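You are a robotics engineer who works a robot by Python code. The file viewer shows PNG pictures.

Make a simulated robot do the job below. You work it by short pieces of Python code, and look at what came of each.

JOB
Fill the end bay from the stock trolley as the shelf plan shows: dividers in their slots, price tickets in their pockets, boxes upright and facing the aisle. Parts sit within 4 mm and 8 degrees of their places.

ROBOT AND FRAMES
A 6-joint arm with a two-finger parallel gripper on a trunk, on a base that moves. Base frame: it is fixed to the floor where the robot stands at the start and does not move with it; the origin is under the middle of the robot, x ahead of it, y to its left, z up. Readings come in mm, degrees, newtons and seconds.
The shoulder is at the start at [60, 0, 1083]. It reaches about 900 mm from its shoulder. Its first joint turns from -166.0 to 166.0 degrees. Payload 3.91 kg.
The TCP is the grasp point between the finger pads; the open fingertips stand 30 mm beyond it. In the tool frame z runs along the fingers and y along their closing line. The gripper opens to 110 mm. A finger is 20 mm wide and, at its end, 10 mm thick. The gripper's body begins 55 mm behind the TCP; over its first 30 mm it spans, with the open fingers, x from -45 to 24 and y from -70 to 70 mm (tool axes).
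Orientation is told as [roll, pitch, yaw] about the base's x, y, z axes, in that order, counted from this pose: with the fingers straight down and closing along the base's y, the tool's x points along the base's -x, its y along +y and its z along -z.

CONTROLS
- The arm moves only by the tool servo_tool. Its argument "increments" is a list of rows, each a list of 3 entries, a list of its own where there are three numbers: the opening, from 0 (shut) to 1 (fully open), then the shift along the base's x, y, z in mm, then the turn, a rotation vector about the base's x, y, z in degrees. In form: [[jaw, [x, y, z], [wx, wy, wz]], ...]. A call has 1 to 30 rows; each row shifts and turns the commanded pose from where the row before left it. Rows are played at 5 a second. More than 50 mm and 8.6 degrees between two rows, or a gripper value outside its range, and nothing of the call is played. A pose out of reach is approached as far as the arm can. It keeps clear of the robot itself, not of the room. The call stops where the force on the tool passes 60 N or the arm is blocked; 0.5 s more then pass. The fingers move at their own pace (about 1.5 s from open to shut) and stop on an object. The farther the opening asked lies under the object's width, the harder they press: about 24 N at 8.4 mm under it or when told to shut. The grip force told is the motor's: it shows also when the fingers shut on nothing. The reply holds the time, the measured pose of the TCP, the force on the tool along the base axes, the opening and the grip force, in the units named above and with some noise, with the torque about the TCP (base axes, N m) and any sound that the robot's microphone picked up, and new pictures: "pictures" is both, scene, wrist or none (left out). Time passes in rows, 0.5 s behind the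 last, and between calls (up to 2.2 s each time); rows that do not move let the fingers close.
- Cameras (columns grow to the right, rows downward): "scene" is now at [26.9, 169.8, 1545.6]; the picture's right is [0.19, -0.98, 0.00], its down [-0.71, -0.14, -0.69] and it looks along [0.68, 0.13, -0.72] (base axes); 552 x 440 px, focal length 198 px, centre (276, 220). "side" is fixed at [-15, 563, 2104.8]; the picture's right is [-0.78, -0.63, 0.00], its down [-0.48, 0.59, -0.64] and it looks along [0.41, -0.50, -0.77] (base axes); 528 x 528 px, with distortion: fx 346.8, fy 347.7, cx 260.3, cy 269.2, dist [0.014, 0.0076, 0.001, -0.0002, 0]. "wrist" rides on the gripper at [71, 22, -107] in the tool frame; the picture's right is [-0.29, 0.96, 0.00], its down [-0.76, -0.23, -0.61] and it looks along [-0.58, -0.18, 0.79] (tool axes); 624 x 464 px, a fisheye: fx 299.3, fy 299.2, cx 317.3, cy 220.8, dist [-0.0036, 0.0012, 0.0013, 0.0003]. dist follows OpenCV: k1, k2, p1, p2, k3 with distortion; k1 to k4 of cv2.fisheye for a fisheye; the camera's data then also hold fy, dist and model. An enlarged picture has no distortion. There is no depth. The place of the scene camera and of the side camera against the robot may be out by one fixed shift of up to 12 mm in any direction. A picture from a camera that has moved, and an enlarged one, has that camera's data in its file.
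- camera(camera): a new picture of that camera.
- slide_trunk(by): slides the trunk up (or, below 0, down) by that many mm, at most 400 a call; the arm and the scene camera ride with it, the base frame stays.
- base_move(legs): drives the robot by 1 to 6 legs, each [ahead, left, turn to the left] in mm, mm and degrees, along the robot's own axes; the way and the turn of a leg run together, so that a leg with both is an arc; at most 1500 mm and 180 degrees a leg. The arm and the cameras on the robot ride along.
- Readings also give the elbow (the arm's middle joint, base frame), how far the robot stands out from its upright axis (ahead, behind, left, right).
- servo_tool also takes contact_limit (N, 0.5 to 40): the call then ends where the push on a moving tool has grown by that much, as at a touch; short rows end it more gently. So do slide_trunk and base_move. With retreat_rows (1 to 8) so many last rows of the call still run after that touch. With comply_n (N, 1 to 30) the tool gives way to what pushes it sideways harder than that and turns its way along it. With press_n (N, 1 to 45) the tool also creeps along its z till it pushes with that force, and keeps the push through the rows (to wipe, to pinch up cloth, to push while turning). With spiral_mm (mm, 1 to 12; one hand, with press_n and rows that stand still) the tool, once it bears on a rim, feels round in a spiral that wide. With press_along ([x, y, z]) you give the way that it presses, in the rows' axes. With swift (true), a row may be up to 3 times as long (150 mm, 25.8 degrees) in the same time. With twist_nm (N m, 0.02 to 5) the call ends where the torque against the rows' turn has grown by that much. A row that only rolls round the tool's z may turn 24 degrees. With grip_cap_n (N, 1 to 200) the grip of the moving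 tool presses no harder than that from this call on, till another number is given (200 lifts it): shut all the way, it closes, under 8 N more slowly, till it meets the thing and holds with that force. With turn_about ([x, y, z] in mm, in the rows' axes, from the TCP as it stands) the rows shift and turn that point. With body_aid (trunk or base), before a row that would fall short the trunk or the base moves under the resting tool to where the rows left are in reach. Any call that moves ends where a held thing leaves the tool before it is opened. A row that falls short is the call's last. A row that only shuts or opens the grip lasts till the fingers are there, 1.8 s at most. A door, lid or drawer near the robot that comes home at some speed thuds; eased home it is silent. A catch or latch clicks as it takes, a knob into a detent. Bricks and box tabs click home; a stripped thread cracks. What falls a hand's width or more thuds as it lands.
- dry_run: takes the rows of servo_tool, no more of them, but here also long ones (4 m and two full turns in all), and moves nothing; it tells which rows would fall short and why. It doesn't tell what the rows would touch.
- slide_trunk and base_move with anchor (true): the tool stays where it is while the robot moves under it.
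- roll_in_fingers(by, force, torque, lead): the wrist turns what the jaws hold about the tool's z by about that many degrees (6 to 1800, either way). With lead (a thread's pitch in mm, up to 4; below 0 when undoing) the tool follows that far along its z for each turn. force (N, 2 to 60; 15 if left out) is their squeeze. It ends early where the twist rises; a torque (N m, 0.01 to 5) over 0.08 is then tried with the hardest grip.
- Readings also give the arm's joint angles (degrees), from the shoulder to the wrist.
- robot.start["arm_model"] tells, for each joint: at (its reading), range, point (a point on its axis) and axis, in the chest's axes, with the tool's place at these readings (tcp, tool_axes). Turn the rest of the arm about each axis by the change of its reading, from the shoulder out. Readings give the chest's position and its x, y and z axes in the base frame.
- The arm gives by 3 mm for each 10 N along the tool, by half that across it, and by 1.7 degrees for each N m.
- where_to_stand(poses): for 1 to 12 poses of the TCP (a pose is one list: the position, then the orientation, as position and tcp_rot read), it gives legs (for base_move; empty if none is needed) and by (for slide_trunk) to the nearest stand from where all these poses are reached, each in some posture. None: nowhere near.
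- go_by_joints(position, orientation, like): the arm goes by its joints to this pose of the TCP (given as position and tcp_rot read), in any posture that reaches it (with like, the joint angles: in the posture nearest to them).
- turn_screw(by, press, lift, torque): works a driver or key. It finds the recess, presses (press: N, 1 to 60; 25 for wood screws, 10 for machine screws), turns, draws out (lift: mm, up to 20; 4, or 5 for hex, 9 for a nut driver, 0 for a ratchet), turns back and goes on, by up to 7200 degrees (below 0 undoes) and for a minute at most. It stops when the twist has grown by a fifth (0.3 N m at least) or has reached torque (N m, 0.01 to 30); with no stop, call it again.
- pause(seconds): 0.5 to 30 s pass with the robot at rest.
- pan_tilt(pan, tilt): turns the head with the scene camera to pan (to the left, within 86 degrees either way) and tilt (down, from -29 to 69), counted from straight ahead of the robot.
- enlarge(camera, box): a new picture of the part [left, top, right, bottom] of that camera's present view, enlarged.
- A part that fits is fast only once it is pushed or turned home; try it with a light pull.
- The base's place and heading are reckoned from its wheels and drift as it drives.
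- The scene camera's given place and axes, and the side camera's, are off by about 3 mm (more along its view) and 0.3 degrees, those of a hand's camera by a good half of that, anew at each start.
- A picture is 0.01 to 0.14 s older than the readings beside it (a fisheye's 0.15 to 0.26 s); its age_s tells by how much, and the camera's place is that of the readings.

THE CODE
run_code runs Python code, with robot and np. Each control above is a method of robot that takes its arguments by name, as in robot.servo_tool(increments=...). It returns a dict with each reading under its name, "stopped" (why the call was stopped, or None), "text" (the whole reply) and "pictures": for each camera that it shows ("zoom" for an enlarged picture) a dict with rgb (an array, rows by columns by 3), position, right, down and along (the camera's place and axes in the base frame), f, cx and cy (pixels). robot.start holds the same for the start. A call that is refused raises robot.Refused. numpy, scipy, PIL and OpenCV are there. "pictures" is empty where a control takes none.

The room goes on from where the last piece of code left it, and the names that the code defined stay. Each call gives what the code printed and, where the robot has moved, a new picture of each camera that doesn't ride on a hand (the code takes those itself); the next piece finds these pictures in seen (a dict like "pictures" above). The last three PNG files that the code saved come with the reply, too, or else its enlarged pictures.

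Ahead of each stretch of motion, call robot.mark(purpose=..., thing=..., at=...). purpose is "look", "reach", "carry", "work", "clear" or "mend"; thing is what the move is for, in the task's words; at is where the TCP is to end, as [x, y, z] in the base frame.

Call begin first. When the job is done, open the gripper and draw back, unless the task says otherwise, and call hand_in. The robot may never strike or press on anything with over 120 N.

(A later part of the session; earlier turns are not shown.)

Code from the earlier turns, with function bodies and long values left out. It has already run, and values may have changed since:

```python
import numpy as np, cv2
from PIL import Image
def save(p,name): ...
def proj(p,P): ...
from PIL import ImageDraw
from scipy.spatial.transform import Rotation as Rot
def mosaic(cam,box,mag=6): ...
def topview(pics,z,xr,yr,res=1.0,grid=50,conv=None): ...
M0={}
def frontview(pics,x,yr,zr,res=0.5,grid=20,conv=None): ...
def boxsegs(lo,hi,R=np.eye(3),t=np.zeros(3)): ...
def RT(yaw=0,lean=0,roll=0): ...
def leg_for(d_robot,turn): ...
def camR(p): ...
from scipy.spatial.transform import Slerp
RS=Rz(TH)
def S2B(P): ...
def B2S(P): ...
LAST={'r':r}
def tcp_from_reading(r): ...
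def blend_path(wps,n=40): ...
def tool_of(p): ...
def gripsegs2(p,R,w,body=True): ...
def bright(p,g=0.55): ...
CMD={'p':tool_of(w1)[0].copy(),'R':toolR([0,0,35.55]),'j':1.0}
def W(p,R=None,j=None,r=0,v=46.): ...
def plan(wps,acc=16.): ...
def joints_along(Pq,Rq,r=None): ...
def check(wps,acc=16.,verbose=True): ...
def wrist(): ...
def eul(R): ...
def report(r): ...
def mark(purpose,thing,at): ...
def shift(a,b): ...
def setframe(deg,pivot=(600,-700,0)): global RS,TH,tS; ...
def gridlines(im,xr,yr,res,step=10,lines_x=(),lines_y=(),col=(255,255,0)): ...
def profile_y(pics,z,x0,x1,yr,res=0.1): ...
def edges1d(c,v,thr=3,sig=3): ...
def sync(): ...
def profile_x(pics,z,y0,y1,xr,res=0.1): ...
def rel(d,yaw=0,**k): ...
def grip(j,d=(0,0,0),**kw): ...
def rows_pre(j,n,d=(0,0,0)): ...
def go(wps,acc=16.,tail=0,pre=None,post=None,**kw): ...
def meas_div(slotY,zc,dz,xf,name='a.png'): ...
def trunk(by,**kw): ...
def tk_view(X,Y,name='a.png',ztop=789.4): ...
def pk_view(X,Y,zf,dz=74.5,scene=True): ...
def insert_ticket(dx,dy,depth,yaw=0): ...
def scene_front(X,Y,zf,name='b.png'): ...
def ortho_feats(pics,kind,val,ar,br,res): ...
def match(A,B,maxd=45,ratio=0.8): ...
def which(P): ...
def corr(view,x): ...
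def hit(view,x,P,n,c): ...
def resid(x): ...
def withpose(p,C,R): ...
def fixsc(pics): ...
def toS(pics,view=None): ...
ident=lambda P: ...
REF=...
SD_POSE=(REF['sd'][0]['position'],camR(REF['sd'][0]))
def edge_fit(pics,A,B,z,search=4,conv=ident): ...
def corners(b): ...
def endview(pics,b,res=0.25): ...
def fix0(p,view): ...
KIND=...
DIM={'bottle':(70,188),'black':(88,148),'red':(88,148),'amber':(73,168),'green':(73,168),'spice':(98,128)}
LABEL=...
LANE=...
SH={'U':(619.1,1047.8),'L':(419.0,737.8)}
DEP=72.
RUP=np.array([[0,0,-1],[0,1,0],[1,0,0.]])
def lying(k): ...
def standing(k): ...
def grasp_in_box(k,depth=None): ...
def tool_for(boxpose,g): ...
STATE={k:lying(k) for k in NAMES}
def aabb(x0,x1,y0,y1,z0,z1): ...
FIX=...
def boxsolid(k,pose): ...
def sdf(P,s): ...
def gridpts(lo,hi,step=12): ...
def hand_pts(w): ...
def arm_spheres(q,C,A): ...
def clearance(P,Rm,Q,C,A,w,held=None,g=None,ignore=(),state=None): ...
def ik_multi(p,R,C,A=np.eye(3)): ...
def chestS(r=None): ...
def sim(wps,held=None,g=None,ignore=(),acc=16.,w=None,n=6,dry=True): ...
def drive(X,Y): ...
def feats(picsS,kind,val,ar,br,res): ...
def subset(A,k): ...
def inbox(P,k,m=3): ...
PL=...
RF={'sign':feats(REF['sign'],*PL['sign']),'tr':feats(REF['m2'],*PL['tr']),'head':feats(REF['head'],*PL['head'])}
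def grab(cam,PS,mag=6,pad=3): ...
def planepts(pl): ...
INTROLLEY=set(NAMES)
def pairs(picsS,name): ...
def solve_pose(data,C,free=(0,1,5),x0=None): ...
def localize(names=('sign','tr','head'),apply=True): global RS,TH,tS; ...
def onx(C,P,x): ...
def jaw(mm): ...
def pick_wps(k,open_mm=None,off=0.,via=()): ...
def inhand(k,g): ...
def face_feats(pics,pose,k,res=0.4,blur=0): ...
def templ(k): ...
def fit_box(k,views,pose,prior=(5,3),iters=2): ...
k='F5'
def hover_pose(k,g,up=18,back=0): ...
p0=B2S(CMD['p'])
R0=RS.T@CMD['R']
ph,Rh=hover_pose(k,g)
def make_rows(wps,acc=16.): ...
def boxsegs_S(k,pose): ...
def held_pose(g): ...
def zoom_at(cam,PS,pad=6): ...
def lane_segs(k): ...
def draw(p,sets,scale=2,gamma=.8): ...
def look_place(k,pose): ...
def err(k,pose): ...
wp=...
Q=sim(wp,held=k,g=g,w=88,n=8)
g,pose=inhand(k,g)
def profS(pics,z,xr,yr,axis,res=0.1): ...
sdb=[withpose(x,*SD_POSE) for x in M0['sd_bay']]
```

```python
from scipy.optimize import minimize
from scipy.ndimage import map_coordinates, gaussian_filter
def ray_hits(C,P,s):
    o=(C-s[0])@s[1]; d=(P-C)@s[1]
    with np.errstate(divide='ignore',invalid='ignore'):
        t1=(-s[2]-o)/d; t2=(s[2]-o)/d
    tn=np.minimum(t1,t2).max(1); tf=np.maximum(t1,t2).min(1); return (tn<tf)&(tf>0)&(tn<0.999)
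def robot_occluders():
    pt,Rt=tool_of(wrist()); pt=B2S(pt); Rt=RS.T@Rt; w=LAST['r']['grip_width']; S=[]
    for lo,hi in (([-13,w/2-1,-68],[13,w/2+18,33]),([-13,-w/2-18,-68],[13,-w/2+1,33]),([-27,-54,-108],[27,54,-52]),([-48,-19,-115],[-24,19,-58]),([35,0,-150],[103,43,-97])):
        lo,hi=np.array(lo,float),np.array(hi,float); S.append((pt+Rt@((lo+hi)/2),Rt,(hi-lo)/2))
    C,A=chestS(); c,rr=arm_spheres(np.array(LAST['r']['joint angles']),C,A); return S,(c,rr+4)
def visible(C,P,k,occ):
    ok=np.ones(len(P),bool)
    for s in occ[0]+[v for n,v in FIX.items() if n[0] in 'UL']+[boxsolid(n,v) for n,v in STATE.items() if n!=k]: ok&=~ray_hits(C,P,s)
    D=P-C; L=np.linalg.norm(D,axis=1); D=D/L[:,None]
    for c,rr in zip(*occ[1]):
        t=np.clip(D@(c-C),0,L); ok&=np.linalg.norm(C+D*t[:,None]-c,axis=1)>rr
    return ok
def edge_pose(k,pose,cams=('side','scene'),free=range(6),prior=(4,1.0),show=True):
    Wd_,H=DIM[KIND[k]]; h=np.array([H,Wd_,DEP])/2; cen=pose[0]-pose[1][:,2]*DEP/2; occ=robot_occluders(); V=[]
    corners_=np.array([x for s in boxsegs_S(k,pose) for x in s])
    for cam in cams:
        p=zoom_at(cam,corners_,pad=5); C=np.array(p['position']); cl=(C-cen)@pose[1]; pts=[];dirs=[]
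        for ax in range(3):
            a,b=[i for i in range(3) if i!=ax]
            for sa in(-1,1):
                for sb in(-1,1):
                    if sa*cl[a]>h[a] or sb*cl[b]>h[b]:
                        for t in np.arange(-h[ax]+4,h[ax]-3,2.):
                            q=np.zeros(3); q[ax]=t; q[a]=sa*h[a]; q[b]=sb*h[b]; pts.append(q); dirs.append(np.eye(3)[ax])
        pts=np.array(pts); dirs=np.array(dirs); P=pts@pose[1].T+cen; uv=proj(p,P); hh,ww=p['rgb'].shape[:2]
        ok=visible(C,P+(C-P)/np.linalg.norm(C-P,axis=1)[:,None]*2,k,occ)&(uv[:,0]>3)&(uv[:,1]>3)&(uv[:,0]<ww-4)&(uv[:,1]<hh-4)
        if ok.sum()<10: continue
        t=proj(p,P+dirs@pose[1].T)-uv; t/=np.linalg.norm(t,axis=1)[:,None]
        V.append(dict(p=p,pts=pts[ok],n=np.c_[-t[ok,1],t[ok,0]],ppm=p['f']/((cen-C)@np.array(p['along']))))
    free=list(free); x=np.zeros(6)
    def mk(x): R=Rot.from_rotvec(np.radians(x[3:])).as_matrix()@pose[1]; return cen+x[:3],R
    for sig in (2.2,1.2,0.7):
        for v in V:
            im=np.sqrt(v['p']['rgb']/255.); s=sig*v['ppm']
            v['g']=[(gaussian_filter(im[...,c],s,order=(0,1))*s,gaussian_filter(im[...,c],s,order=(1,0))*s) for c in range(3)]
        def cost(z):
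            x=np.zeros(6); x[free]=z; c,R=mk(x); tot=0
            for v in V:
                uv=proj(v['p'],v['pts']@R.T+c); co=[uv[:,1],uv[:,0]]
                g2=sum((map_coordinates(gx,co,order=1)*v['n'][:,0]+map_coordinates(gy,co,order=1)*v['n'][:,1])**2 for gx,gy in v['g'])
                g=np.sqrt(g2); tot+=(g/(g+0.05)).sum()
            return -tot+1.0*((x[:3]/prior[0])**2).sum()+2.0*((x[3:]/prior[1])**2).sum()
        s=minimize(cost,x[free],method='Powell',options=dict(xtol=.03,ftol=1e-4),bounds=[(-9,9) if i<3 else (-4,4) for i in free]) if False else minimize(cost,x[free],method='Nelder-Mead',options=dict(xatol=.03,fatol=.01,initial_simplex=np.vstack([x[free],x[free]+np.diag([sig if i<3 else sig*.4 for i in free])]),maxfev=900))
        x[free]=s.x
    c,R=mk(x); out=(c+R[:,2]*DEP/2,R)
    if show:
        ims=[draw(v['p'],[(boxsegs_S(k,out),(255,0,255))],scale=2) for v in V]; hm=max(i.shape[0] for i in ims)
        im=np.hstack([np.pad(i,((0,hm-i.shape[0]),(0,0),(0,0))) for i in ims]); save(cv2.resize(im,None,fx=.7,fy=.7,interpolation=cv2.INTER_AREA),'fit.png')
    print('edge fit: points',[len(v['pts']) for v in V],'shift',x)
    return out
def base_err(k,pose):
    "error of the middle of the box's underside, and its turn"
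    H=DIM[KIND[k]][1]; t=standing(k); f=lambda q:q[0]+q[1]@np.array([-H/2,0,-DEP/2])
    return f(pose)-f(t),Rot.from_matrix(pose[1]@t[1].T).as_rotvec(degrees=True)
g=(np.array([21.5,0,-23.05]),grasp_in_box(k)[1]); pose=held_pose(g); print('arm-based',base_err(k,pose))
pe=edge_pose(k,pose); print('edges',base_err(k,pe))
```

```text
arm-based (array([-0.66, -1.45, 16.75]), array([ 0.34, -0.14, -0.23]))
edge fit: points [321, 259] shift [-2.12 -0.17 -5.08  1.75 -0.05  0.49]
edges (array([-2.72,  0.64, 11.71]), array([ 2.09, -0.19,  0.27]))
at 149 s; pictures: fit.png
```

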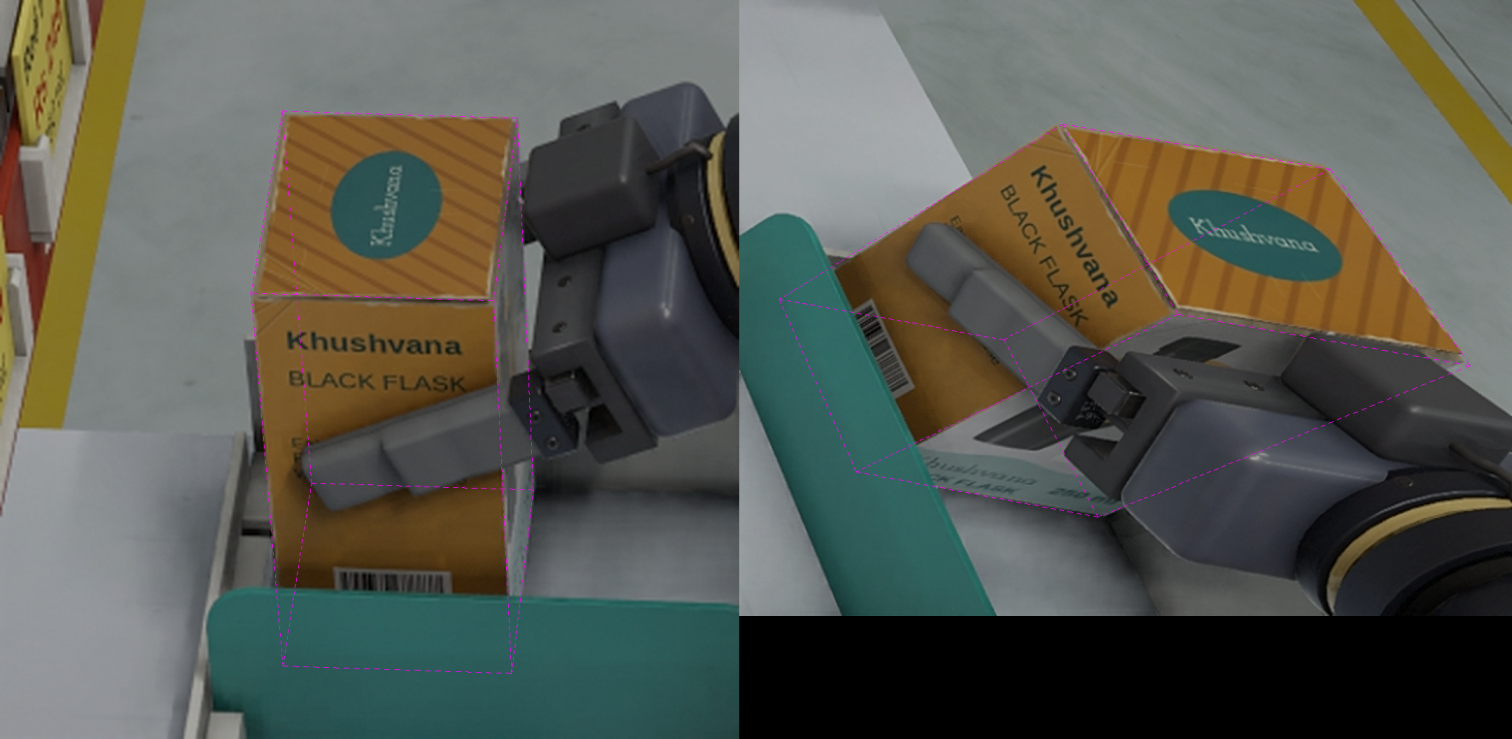

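```python
Wm=toS(mosaic('wrist',[60,0,624,140],mag=3)); print(Wm[0]['position'])
save(np.vstack([frontview(Wm,577,(-1040,-760),(725,830),res=0.25,grid=10,conv=ident),topview(Wm,797,(470,600),(-1040,-760),res=0.25,grid=10,conv=ident)]),'a.png')
pe=edge_pose(k,pose,free=(0,1,2,4,5),prior=(3,.5),show=False); print('edges',base_err(k,pe))
pe=edge_pose(k,pose,cams=('side',),free=(0,2,4),prior=(3,.5),show=False); print('side',base_err(k,pe))
pe=edge_pose(k,pose,cams=('scene',),free=(0,2,4),prior=(3,.5),show=False); print('scene',base_err(k,pe))
```

```text
[ 392.61 -943.85  830.7 ]
edge fit: points [321, 259] shift [-2.18 -0.58 -5.12  0.   -0.13  0.18]
edges (array([-2.67, -2.03, 11.62]), array([ 0.34, -0.27, -0.04]))
edge fit: points [321] shift [-2.34  0.   -4.68  0.   -0.09  0.  ]
side (array([-2.88, -1.45, 12.07]), array([ 0.34, -0.23, -0.23]))
edge fit: points [259] shift [-2.52  0.   -4.49  0.   -0.15  0.  ]
scene (array([-2.98, -1.45, 12.25]), array([ 0.34, -0.3 , -0.23]))
at 149 s; pictures: a.png
```

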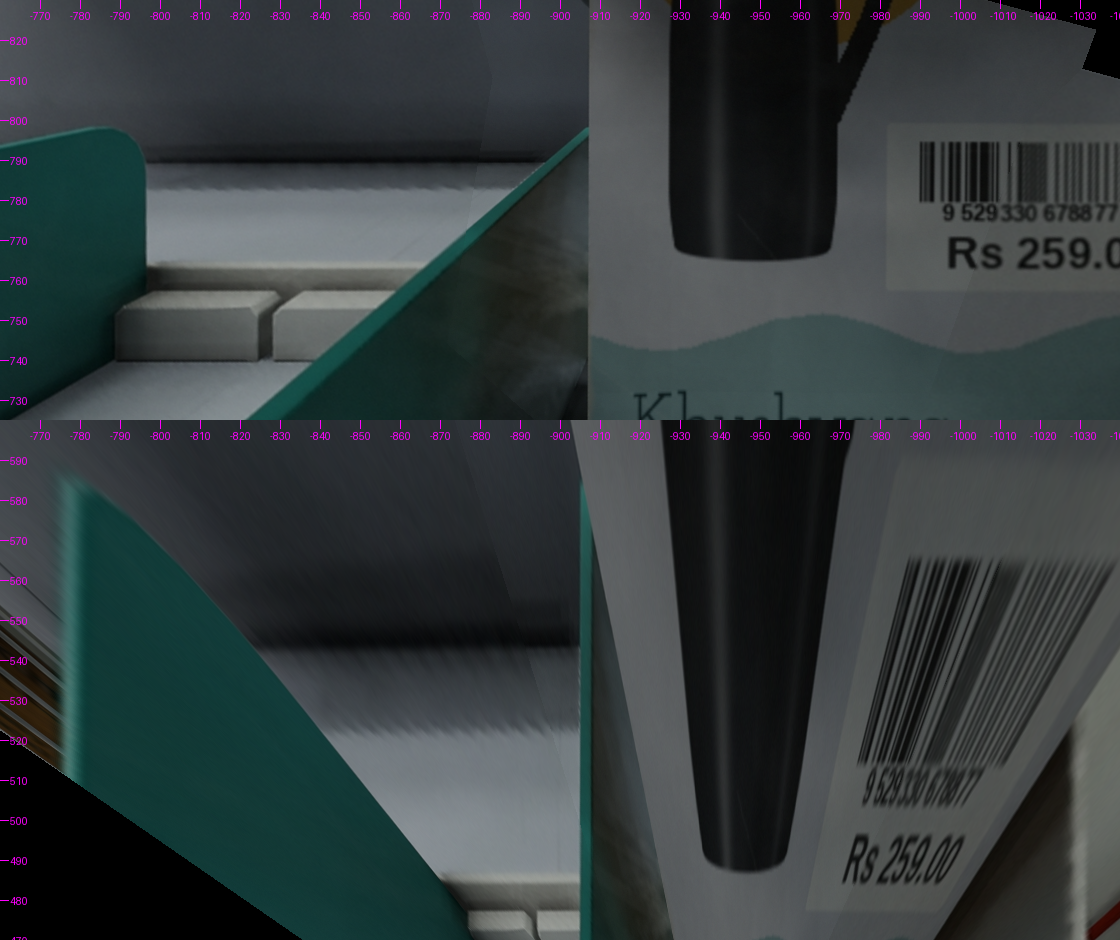

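```python
def set_down(dx,dy,dz,rv=(0,0,0),lim=3):
    Rn=Rot.from_rotvec(rv,degrees=True).as_matrix()@RS.T@CMD['R']; p=B2S(CMD['p'])
    rows,Pq,Rq,full=plan([W(p+[dx,dy,-min(5,dz/3)],Rn,r=3,v=5),W(p+[dx,dy,-dz],Rn,v=4)],4)
    r=robot.servo_tool(increments=rows,contact_limit=lim); LAST['r']=r
    pt,Rt=tool_of(wrist()); CMD['R']=full[-1]['R'].copy(); CMD['p']=full[-1]['p'].copy()
    if r['stopped']: CMD['p'][2]=pt[2]
    print('stopped:',r['stopped']); report(r); return r
z0=B2S(tool_of(wrist())[0])[2]
r=set_down(2.6,1.5,20,rv=(-0.3,0.2,0.2))
print('went down',z0-B2S(tool_of(wrist())[0])[2])
pose=held_pose(g); print('arm-based',base_err(k,pose))
pe=edge_pose(k,pose,free=(0,2,4,5),prior=(3,.5)); print('edges',base_err(k,pe))
```

```text
stopped: stopped in row 7: the force on the tool changed by as much as was asked; the commanded pose now lies on the row's line, as far along as the tool got
t 151.0 cmd [ 522.95 -963.12  835.11] cam-based [ 524.04 -966.47  835.11] [  0.81 -64.87  -0.51] read [ 522.31 -964.31  834.7 ] F(S) [-0.55 -1.45 -1.  ] T [-0.03  0.04 -0.01] grip 88.0 23.8 chest z 1003.8 {}
went down 14.908046835817231
arm-based (array([ 3.47, -1.35,  1.78]), array([0.34, 0.13, 0.22]))
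edge fit: points [297, 237] shift [-4.15  0.   -5.05  0.   -0.27  0.13]
edges (array([-0.33, -1.35, -3.27]), array([ 0.34, -0.14,  0.36]))
at 151 s; pictures: scene, side, fit.png
```

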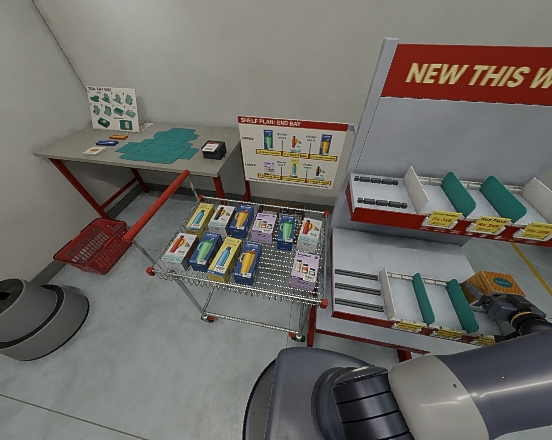

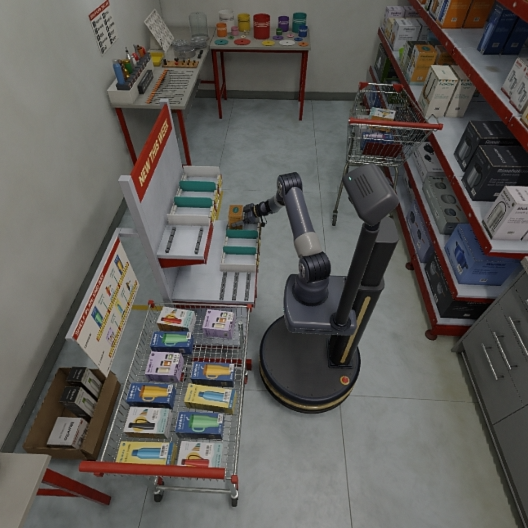

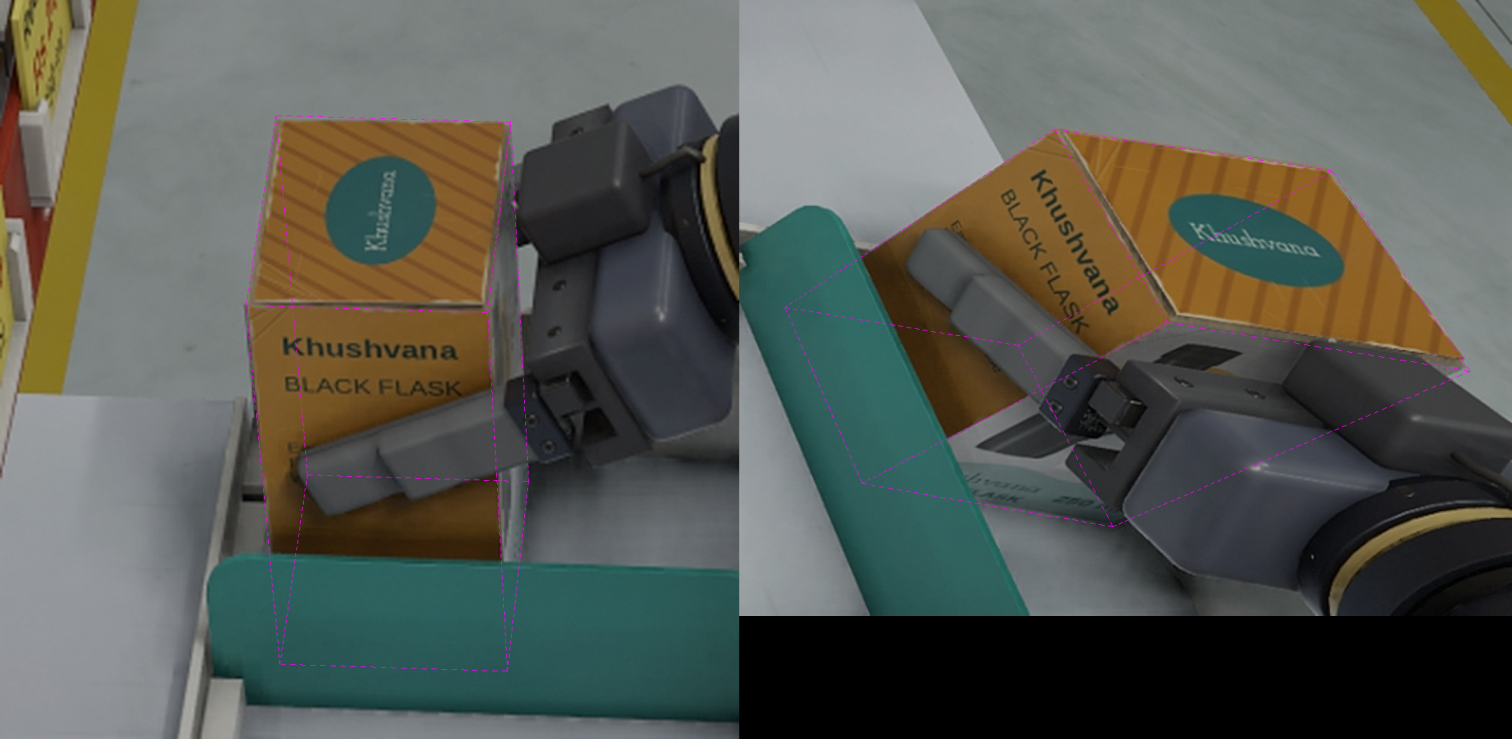

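```python
def release(k,extra=11):
    mark('clear',LABEL[KIND[k]]+' box',B2S(CMD['p'])-(RS.T@CMD['R'])[:,2]*75)
    r=grip(jaw(DIM[KIND[k]][0]+extra)); STATE[k]=standing(k); return r
def back_wp(d=80,r=30):
    R=RS.T@CMD['R']; return W(B2S(CMD['p'])-R[:,2]*d,R,r=r,v=32)
r=release('F5')
k='F4'; wp,g=pick_wps(k,via=[back_wp(),W((455,-560,900),RT(0,8),j=jaw(89),r=80)])
Q=sim(wp,n=8)
```

```text
t 151.5 cmd [ 522.95 -963.12  835.11] cam-based [ 521.59 -965.39  834.58] [  0.84 -64.99  -0.44] read [ 522.45 -965.64  835.9 ] F(S) [-0.08  0.06  0.3 ] T [ 0.   -0.03  0.02] grip 99.2 0.1 chest z 1003.9 {'mean force': [-0.3, -0.18, -0.52]}
28 rows; q end [-36.  78.   0.  44.  14.  80.  30.   0.] 
  min [ -36.   16.    0.   44.   -0.   26. -134.    0.] max [ 75.  78.   0. 121.  88.  86.  32.   0.] step [10.  7.  0. 11. 13.  7. 19.]
  gaps [(('fingers', 'F3'), (2.0, 28)), (('fingers', 'F5'), (2.9, 3)), (('fingers', 'F4'), (8.0, 28)), (('fingers', 'Ldiv3'), (12.6, 0)), (('body', 'F4'), (13.2, 28)), (('body', 'F5'), (13.8, 0)), (('fingers', 'Ldiv2'), (16.5, 0)), (('body', 'F3'), (17.8, 28))]
   every row is in reach
at 152 s; pictures: scene, side
```

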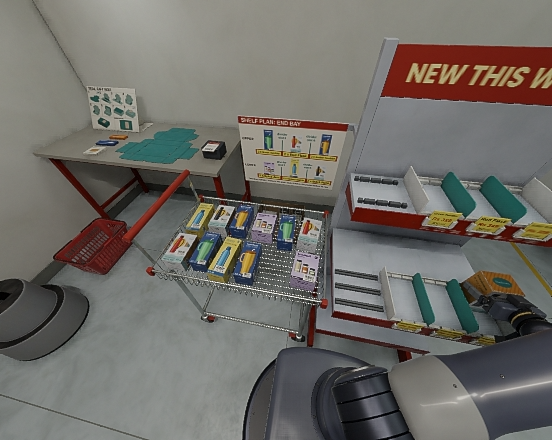

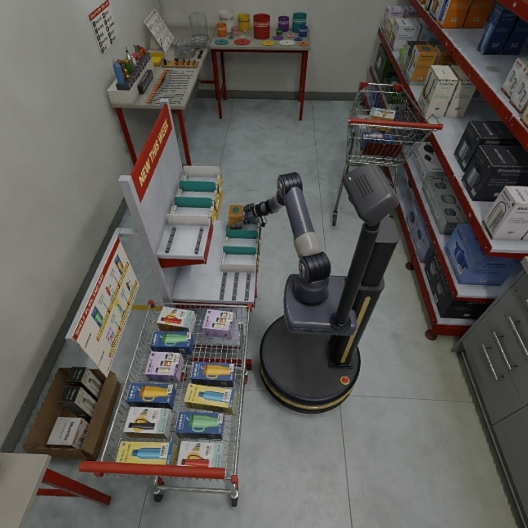

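```python
wp,g=pick_wps(k,open_mm=85,off=-0.5,via=[back_wp(95,25),W((455,-560,900),RT(0,8),j=jaw(85),r=80)])
Q=sim(wp,n=5)
mark('reach','Amber Tumbler box',wp[-1]['p'])
r=go(wp,contact_limit=None) if False else go(wp)
r=grip(0)
def inhand2(k,g):
    pt,Rt=tool_of(wrist()); pt=B2S(pt); Rt=RS.T@Rt; Rb=Rt@g[1].T; pb=pt-Rb@g[0]; Wd_,H=DIM[KIND[k]]
    pts=np.array([[a,b,0] for a in(-H/2,0,H/2) for b in(-Wd_/2,0,Wd_/2)])@Rb.T+pb
    pics=grab('wrist',pts,mag=3); pose,n,e=fit_box(k,[pics],(pb,Rb),prior=(5,0.15))
    g2=(pose[1].T@(pt-pose[0]),pose[1].T@Rt)
    print('in hand: matches',n,'err',e,'grasp point in box',g2[0],'(planned',g[0],') turn',Rot.from_matrix(g2[1]@grasp_in_box(k)[1].T).as_rotvec(degrees=True))
    return (g2[0]*[1,0,1],g[1])
g=inhand2(k,g); INTROLLEY.discard(k)
pe=edge_pose('F5',standing('F5'),free=(0,1,5),prior=(3,1)); print('F5 placed',base_err('F5',pe))
```

```text
28 rows; q end [-36.  78.   0.  44.  14.  80.  30.   0.] 
  min [ -36.   16.    0.   44.   -0.   26. -134.    0.] max [ 77.  78.   0. 122.  88.  85.  31.   0.] step [10.  7.  0. 12. 13.  7. 19.]
  gaps [(('fingers', 'F5'), (4.0, 0)), (('fingers', 'F3'), (4.5, 28)), (('fingers', 'F4'), (5.5, 28)), (('fingers', 'Ldiv3'), (12.6, 0)), (('body', 'F4'), (13.2, 28))]
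   every row is in reach
!! clock: 153.4
position: [872.6, -450.9, 881.2]
tcp_rot: [-0.4, -53.2, 36.1]
contact_force: [0.4, 0.2, -0.3]
ft_torque: [-0.01, 0.01, -0.03]
grip_width: 84.5
gripper_force: 0.0
joint angles: [71.6, 43.3, 0.0, 99.1, 77.6, 51.0, -132.2]
elbow: [594.9, -440.7, 1284.5]
joints allow a turn about the tool's z of: [300.0, -40.0]
trunk travel left (down, up): [-444.0, 146.0]
robot x, y, heading: [362.5, -342.7, 35.7]
stands out: [383.0, 296.0, 296.0, 447.0]
chest position: [361.2, -340.0, 1003.9]
chest axes: [[0.8151, 0.5794, -0.0002], [-0.5794, 0.8151, 0.0005], [0.0005, -0.0003, 1.0]]
head pan, tilt: [10.9, 46.4]
stopped in row 8: the held thing left the tool; the commanded pose is now the measured one
extra: stopped in row 8 the held thing left the tool; the commanded pose is now the measured one
t 153.4 cmd [ 439.73 -879.66  881.41] cam-based [ 439.73 -879.66  881.41] [ -0.37 -53.14   0.34] read [ 440.15 -877.78  881.2 ] F(S) [ 0.44 -0.07 -0.3 ] T [-0.    0.01 -0.03] grip 84.5 0.0 chest z 1003.9 {}
t 154.7 cmd [ 439.73 -879.66  881.41] cam-based [ 440.87 -879.05  882.1 ] [ -0.19 -53.11   0.21] read [ 439.94 -878.24  881.2 ] F(S) [0.47 0.65 0.4 ] T [0.01 0.02 0.02] grip 0.0 18.5 chest z 1003.9 {'mean force': [0.07, 0.08, 0.0]}
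in hand: matches [] err 0.0 grasp point in box [ 14.  -0. -24.] (planned [ 14.   0. -24.] ) turn [ 0. -0.  0.]
edge fit: points [335, 273] shift [ 2.23 -6.2   0.    0.    0.    0.33]
F5 placed (array([ 2.23, -6.2 ,  0.  ]), array([0.  , 0.  , 0.33]))
at 155 s; pictures: scene, side, face.png, fit.png
```

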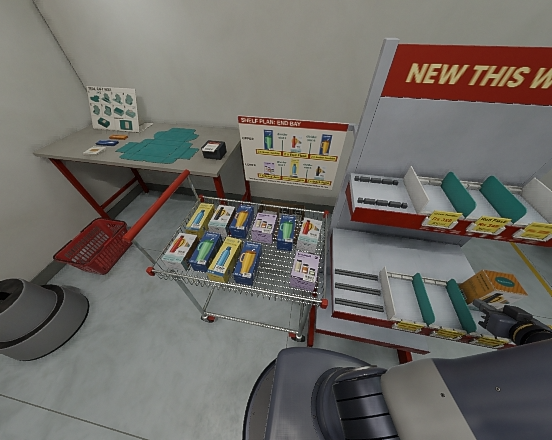

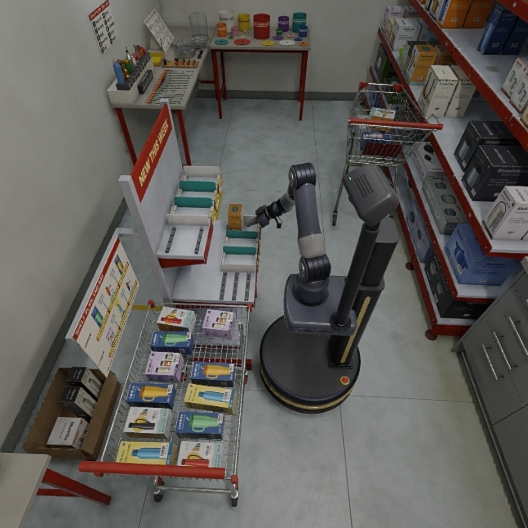

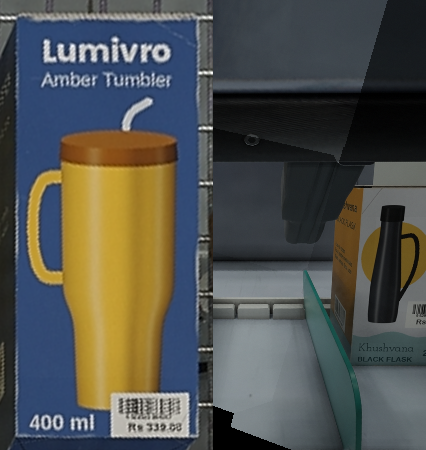

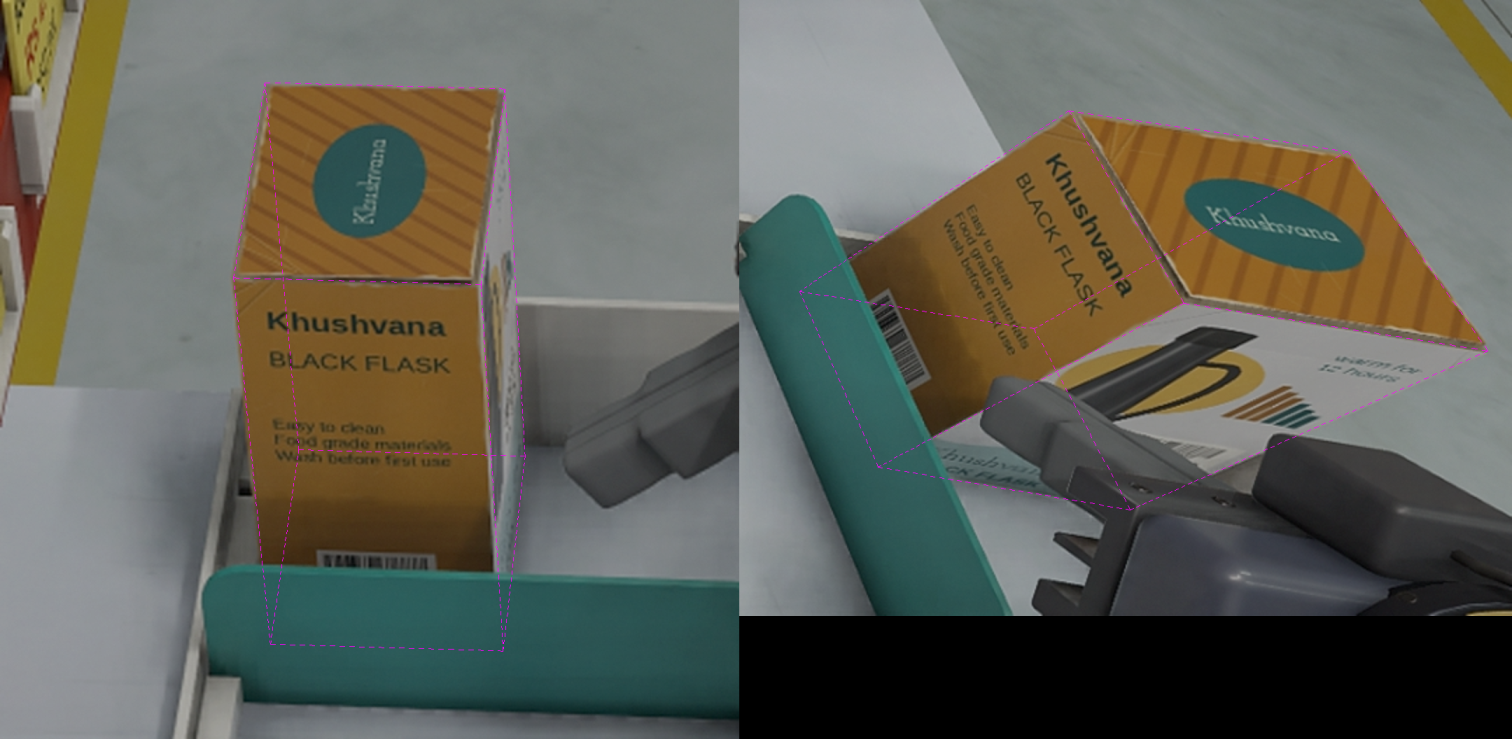

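```python
INTROLLEY.add('F4')
Wm=toS(mosaic('wrist',[100,0,624,260],mag=3)); print(Wm[0]['position'])
pose5,n,e=fit_box('F5',[Wm],standing('F5'),prior=(8,1)); print(base_err('F5',pose5),n,e)
save(np.vstack([frontview(Wm,577,(-1060,-760),(725,800),res=0.25,grid=10,conv=ident),frontview(Wm,pose5[0][0],(-1060,-760),(725,900),res=0.25,grid=10,conv=ident)]),'a.png')
save(topview(Wm,737.8,(400,600),(-1060,-760),res=0.25,grid=10,conv=ident),'b.png')
```

```text
[ 312.65 -857.17  889.5 ]
(array([ 6.48, -8.82,  1.71]), array([-0.04,  0.16, -0.2 ])) [118] 0.19
at 155 s; pictures: face.png, a.png, b.png
```

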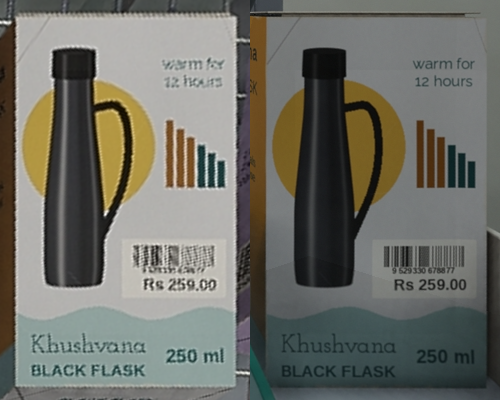

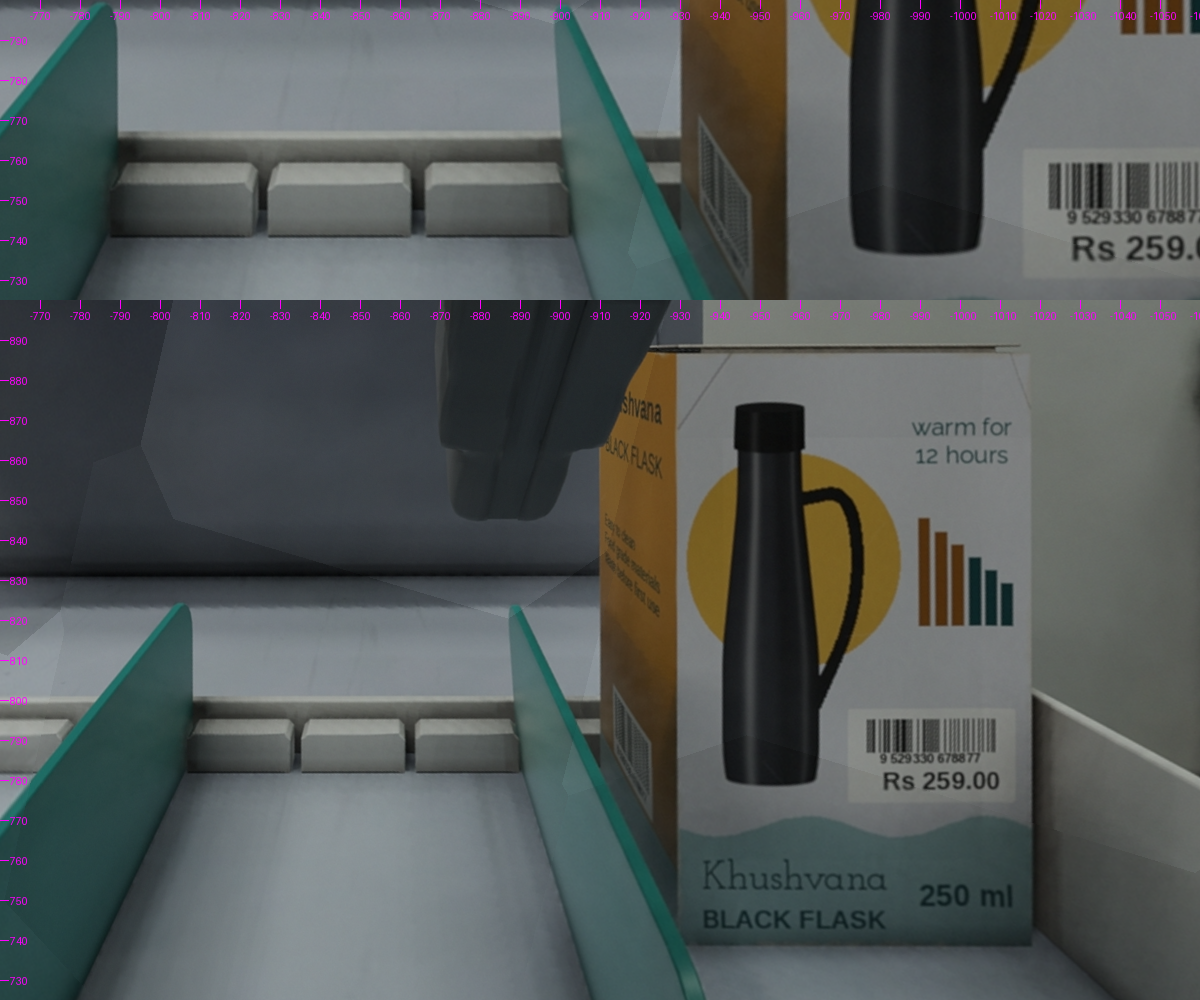

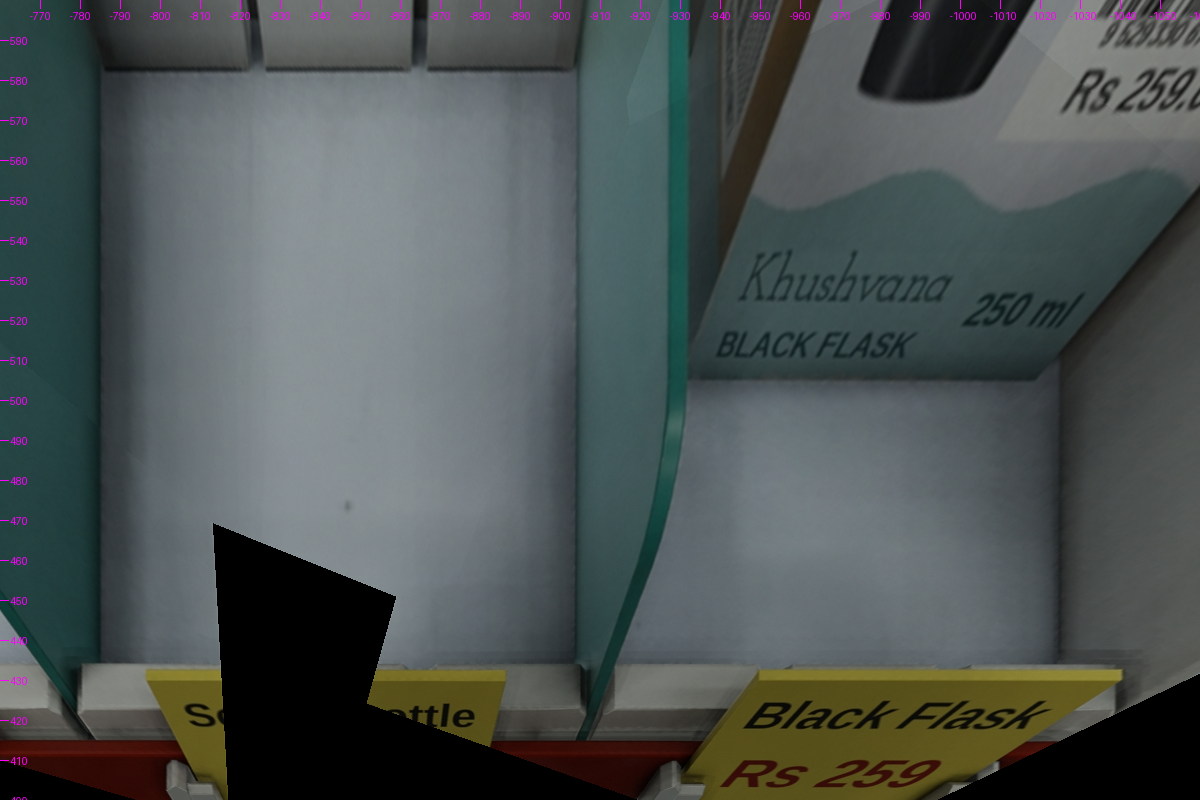

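```python
_make_rows=make_rows
def make_rows(wps,acc=16.):
    rows,Pq,Rq=_make_rows(wps,acc); j=[wps[0]['j']]*4+[x[0] for x in rows]
    if len(rows)>8:
        for i,x in enumerate(rows): x[0]=float(max(j[i:i+5]))   # narrow only four rows later: the arm lags the jaws
    return rows,Pq,Rq
k='F5'; g5=(np.array([23.,0,-24]),grasp_in_box(k)[1]); now=(np.array([503.4,-973.3,739.5+74]),RUP)
pg,Rg=tool_for(now,g5); STATE['F5']=now
wp=[W(pg-Rg[:,2]*85,Rg,j=jaw(102),v=20)]
sim(wp,w=102)
mark('mend','Black Flask box',pg)
r=go(wp,tail=2); assert not r['stopped']
if r['grip_width']<100: r=grip(jaw(102))
wp=[W(pg,Rg,v=24)]; sim(wp,w=102)
r=go(wp); assert not r['stopped']
r=grip(0); assert 85<r['grip_width']<90
g5=inhand2('F5',g5); pose=held_pose(g5); print(base_err('F5',pose))
pe=edge_pose('F5',now,free=(0,1,2,5),prior=(3,.5)); print(base_err('F5',pe))
```

```text
6 rows; q end [  76.   57.    0.   80.   81.   63. -132.    0.] 
  min [  72.   43.    0.   80.   78.   51. -133.    0.] max [  76.   57.    0.   99.   81.   63. -132.    0.] step [1. 3. 0. 4. 1. 3. 0.]
  gaps [(('fingers', 'F5'), (22.6, 5)), (('fingers', 'Ldiv3'), (49.9, 6)), (('fingers', 'Ldiv2'), (54.1, 6)), (('fingers', 'Ldiv1'), (66.5, 0)), (('body', 'Ldiv3'), (75.2, 6)), (('body', 'Ldiv2'), (80.6, 6))]
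   every row is in reach
t 156.4 cmd [ 450.36 -973.3   872.42] cam-based [ 450.05 -972.25  872.74] [ -0.47 -64.79   0.41] read [ 450.86 -972.61  872.9 ] F(S) [ 0.04 -1.14  0.1 ] T [-0.   -0.02  0.02] grip 102.7 0.1 chest z 1003.9 {'mean force': [0.32, -0.17, -0.33]}
6 rows; q end [  68.   64.    0.   73.   87.   57. -132.    0.] 
  min [  68.   57.    0.   73.   81.   57. -132.    0.] max [  76.   64.    0.   80.   87.   63. -132.    0.] step [2. 2. 0. 2. 1. 1. 0.]
  gaps [(('fingers', 'F5'), (7.0, 6)), (('fingers', 'Ldiv3'), (14.0, 6)), (('body', 'F5'), (15.7, 6)), (('fingers', 'Ldiv2'), (18.7, 6)), (('camera', 'Ltick2'), (18.9, 6)), (('camera', 'Ldiv2'), (28.0, 6))]
   every row is in reach
t 158.1 cmd [ 527.4 -973.3  836.5] cam-based [ 527.59 -974.35  836.32] [ -0.53 -64.73   0.45] read [ 527.76 -973.51  836.9 ] F(S) [-0.7  -0.11 -0.1 ] T [ 0.08  0.02 -0.03] grip 102.7 0.1 chest z 1003.9 {}
t 159.1 cmd [ 527.4 -973.3  836.5] cam-based [ 527.3  -972.77  836.5 ] [ -0.4  -64.73   0.4 ] read [ 528.28 -973.64  837.8 ] F(S) [-0.19  1.62  2.  ] T [-0.    0.05 -0.02] grip 88.0 24.2 chest z 1003.9 {'mean force': [-0.18, 0.44, 1.03]}
in hand: matches [97] err 0.2 grasp point in box [ 24.02   0.12 -23.13] (planned [ 23.   0. -24.] ) turn [-0.1  -0.14  0.12]
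(array([ 6.41, -8.55,  0.62]), array([-0.17,  0.27,  0.04]))
edge fit: points [304, 246] shift [-2.95 -1.45 -5.17  0.    0.    0.02]
(array([  3.15, -10.25,  -3.47]), array([0.  , 0.  , 0.02]))
at 159 s; pictures: scene, side, face.png, fit.png
```

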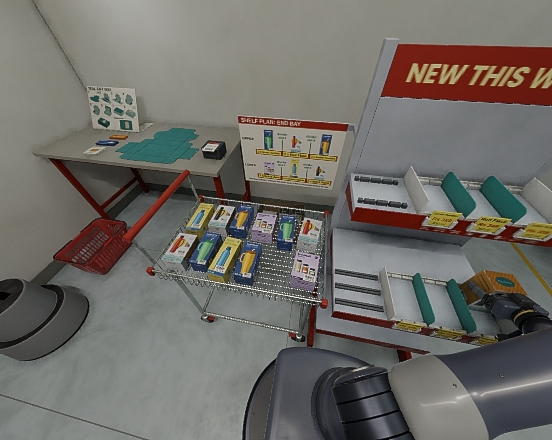

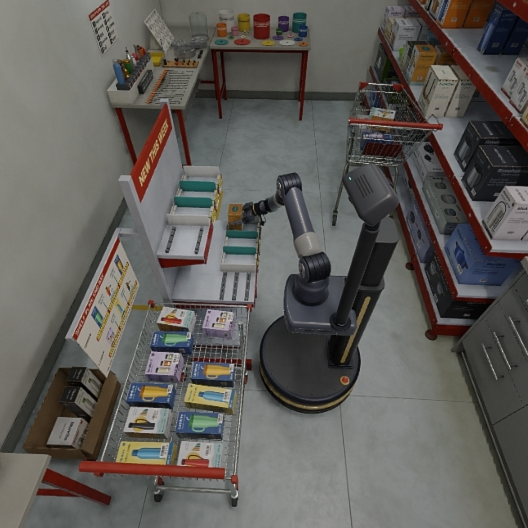

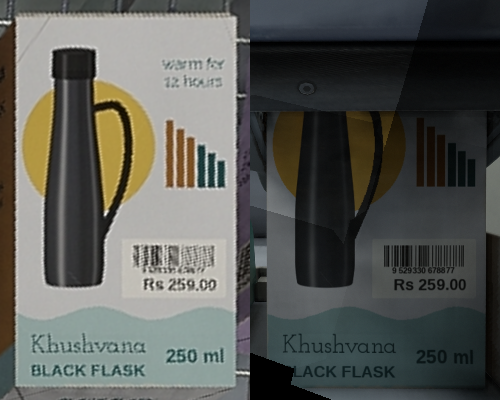

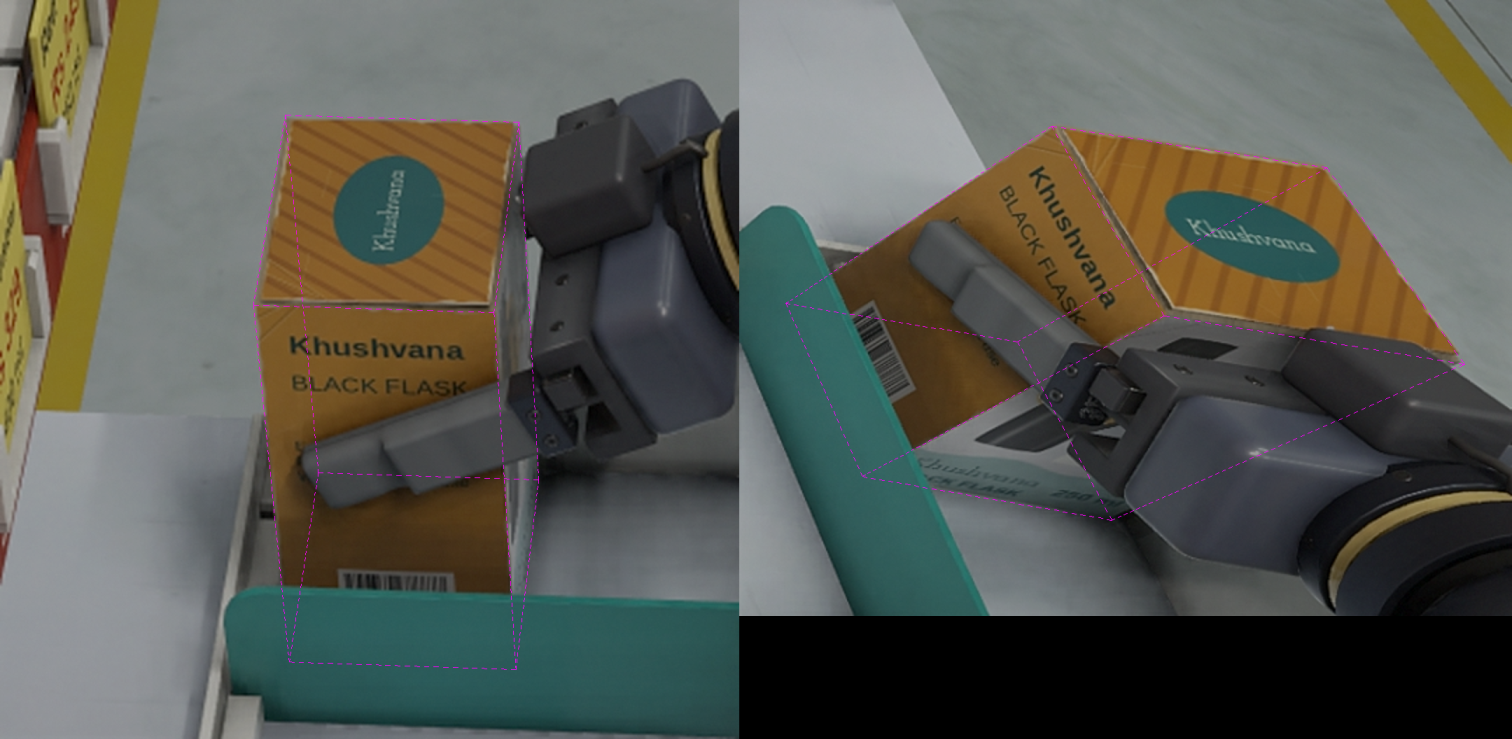

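```python
p=B2S(CMD['p']); R=RS.T@CMD['R']
r=go([W(p+[0,0,4.5],R,r=2,v=4),W(p+[-2.8,8.5,4.5],R,r=2,v=5),W(p+[-2.8,8.5,-0.5],R,v=3)],acc=3); assert not r['stopped']
pose=held_pose(g5); print(base_err('F5',pose))
pe=edge_pose('F5',pose,free=(0,2,5),prior=(3,.5),show=False); print(base_err('F5',pe))
```

```text
t 160.6 cmd [ 524.6 -964.8  836. ] cam-based [ 525.84 -965.8   837.37] [ -0.7  -64.7    0.61] read [ 526.88 -965.13  837.2 ] F(S) [-0.23 -0.32  2.6 ] T [-0.02 -0.02  0.  ] grip 88.0 23.5 chest z 1003.9 {}
(array([ 4.89, -1.82,  1.49]), array([-0.3 ,  0.3 , -0.02]))
edge fit: points [297, 235] shift [-4.07  0.   -4.4   0.    0.    0.17]
(array([ 0.83, -1.82, -2.91]), array([-0.3 ,  0.3 ,  0.14]))
at 161 s; pictures: scene, side, 618_zoom.png, 620_zoom.png
```

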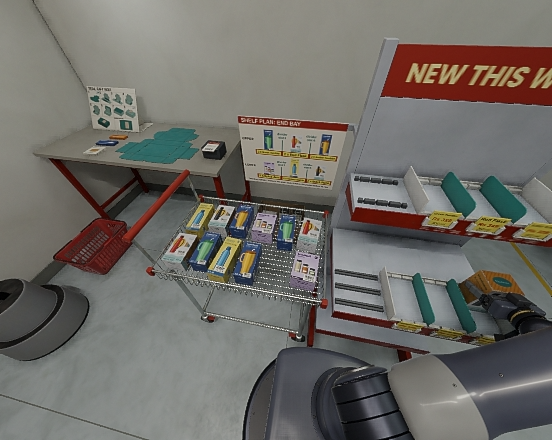

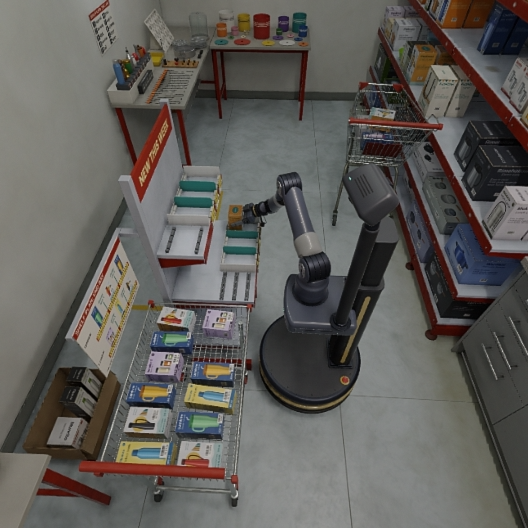

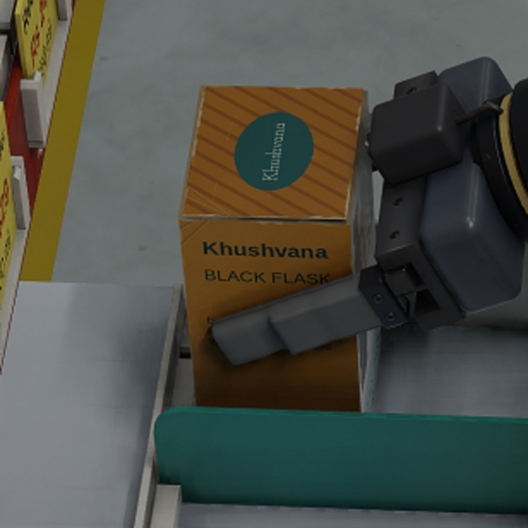

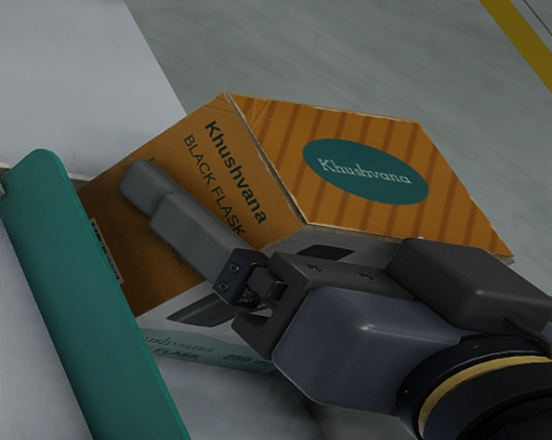

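```python
r=release('F5',extra=13)
k='F4'; wp,g=pick_wps(k,open_mm=85,off=-0.5,via=[back_wp(95,25),W((455,-560,900),RT(0,8),r=80)])
Q=sim(wp,n=5); print([round(x[0],2) for x in plan(wp)[0]])
mark('reach','Amber Tumbler box',wp[-1]['p'])
r=go(wp); assert not r['stopped']
r=grip(0); assert 70<r['grip_width']<75
g=inhand2(k,g); INTROLLEY.discard(k)
pe=edge_pose('F5',standing('F5'),free=(0,1,5),prior=(3,1)); print('F5 placed',base_err('F5',pe))
```

```text
t 161.2 cmd [ 524.6 -964.8  836. ] cam-based [ 525.75 -965.05  834.84] [ -0.51 -64.65   0.47] read [ 526.56 -964.04  834.2 ] F(S) [ 0.17 -0.62 -0.3 ] T [-0.02 -0.01 -0.02] grip 101.0 0.1 chest z 1003.8 {'mean force': [0.28, -0.19, 1.17]}
28 rows; q end [-36.  78.   0.  44.  14.  80.  30.   0.] 
  min [ -36.   16.    0.   44.   -0.   26. -134.    0.] max [ 77.  78.   0. 121.  88.  85.  31.   0.] step [10.  7.  0. 12. 14.  7. 19.]
  gaps [(('fingers', 'F3'), (4.5, 28)), (('fingers', 'F4'), (5.5, 28)), (('fingers', 'F5'), (6.2, 0)), (('body', 'F5'), (12.4, 0)), (('body', 'F4'), (13.2, 28))]
   every row is in reach
[0.92, 0.92, 0.92, 0.92, 0.92, 0.92, 0.92, 0.92, 0.92, 0.92, 0.92, 0.92, 0.92, 0.92, 0.92, 0.92, 0.92, 0.77, 0.77, 0.77, 0.77, 0.77, 0.77, 0.77, 0.77, 0.77, 0.77, 0.77]
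t 167.9 cmd [ 567.4  -129.93  723.2 ] cam-based [ 568.2  -131.01  723.71] [-0.16 24.9  -0.05] read [ 568.29 -131.52  724.4 ] F(S) [-0.31 -0.27 -1.5 ] T [-0.01  0.01 -0.02] grip 85.1 0.0 chest z 1002.8 {}
t 169.0 cmd [ 567.4  -129.93  723.2 ] cam-based [ 568.07 -131.2   723.79] [-0.18 24.97 -0.08] read [ 568.17 -131.68  724.5 ] F(S) [0.96 1.16 0.  ] T [ 0.05 -0.02  0.  ] grip 73.6 24.0 chest z 1002.8 {'mean force': [-0.04, -0.08, 0.1]}
in hand: matches [51] err 0.13 grasp point in box [ 18.53   0.15 -21.82] (planned [ 14.   0. -24.] ) turn [-0.24 -0.07  0.  ]
edge fit: points [335, 344] shift [0.1  1.85 0.   0.   0.   0.39]
F5 placed (array([0.1 , 1.85, 0.  ]), array([0.  , 0.  , 0.39]))
at 169 s; pictures: scene, side, face.png, fit.png
```

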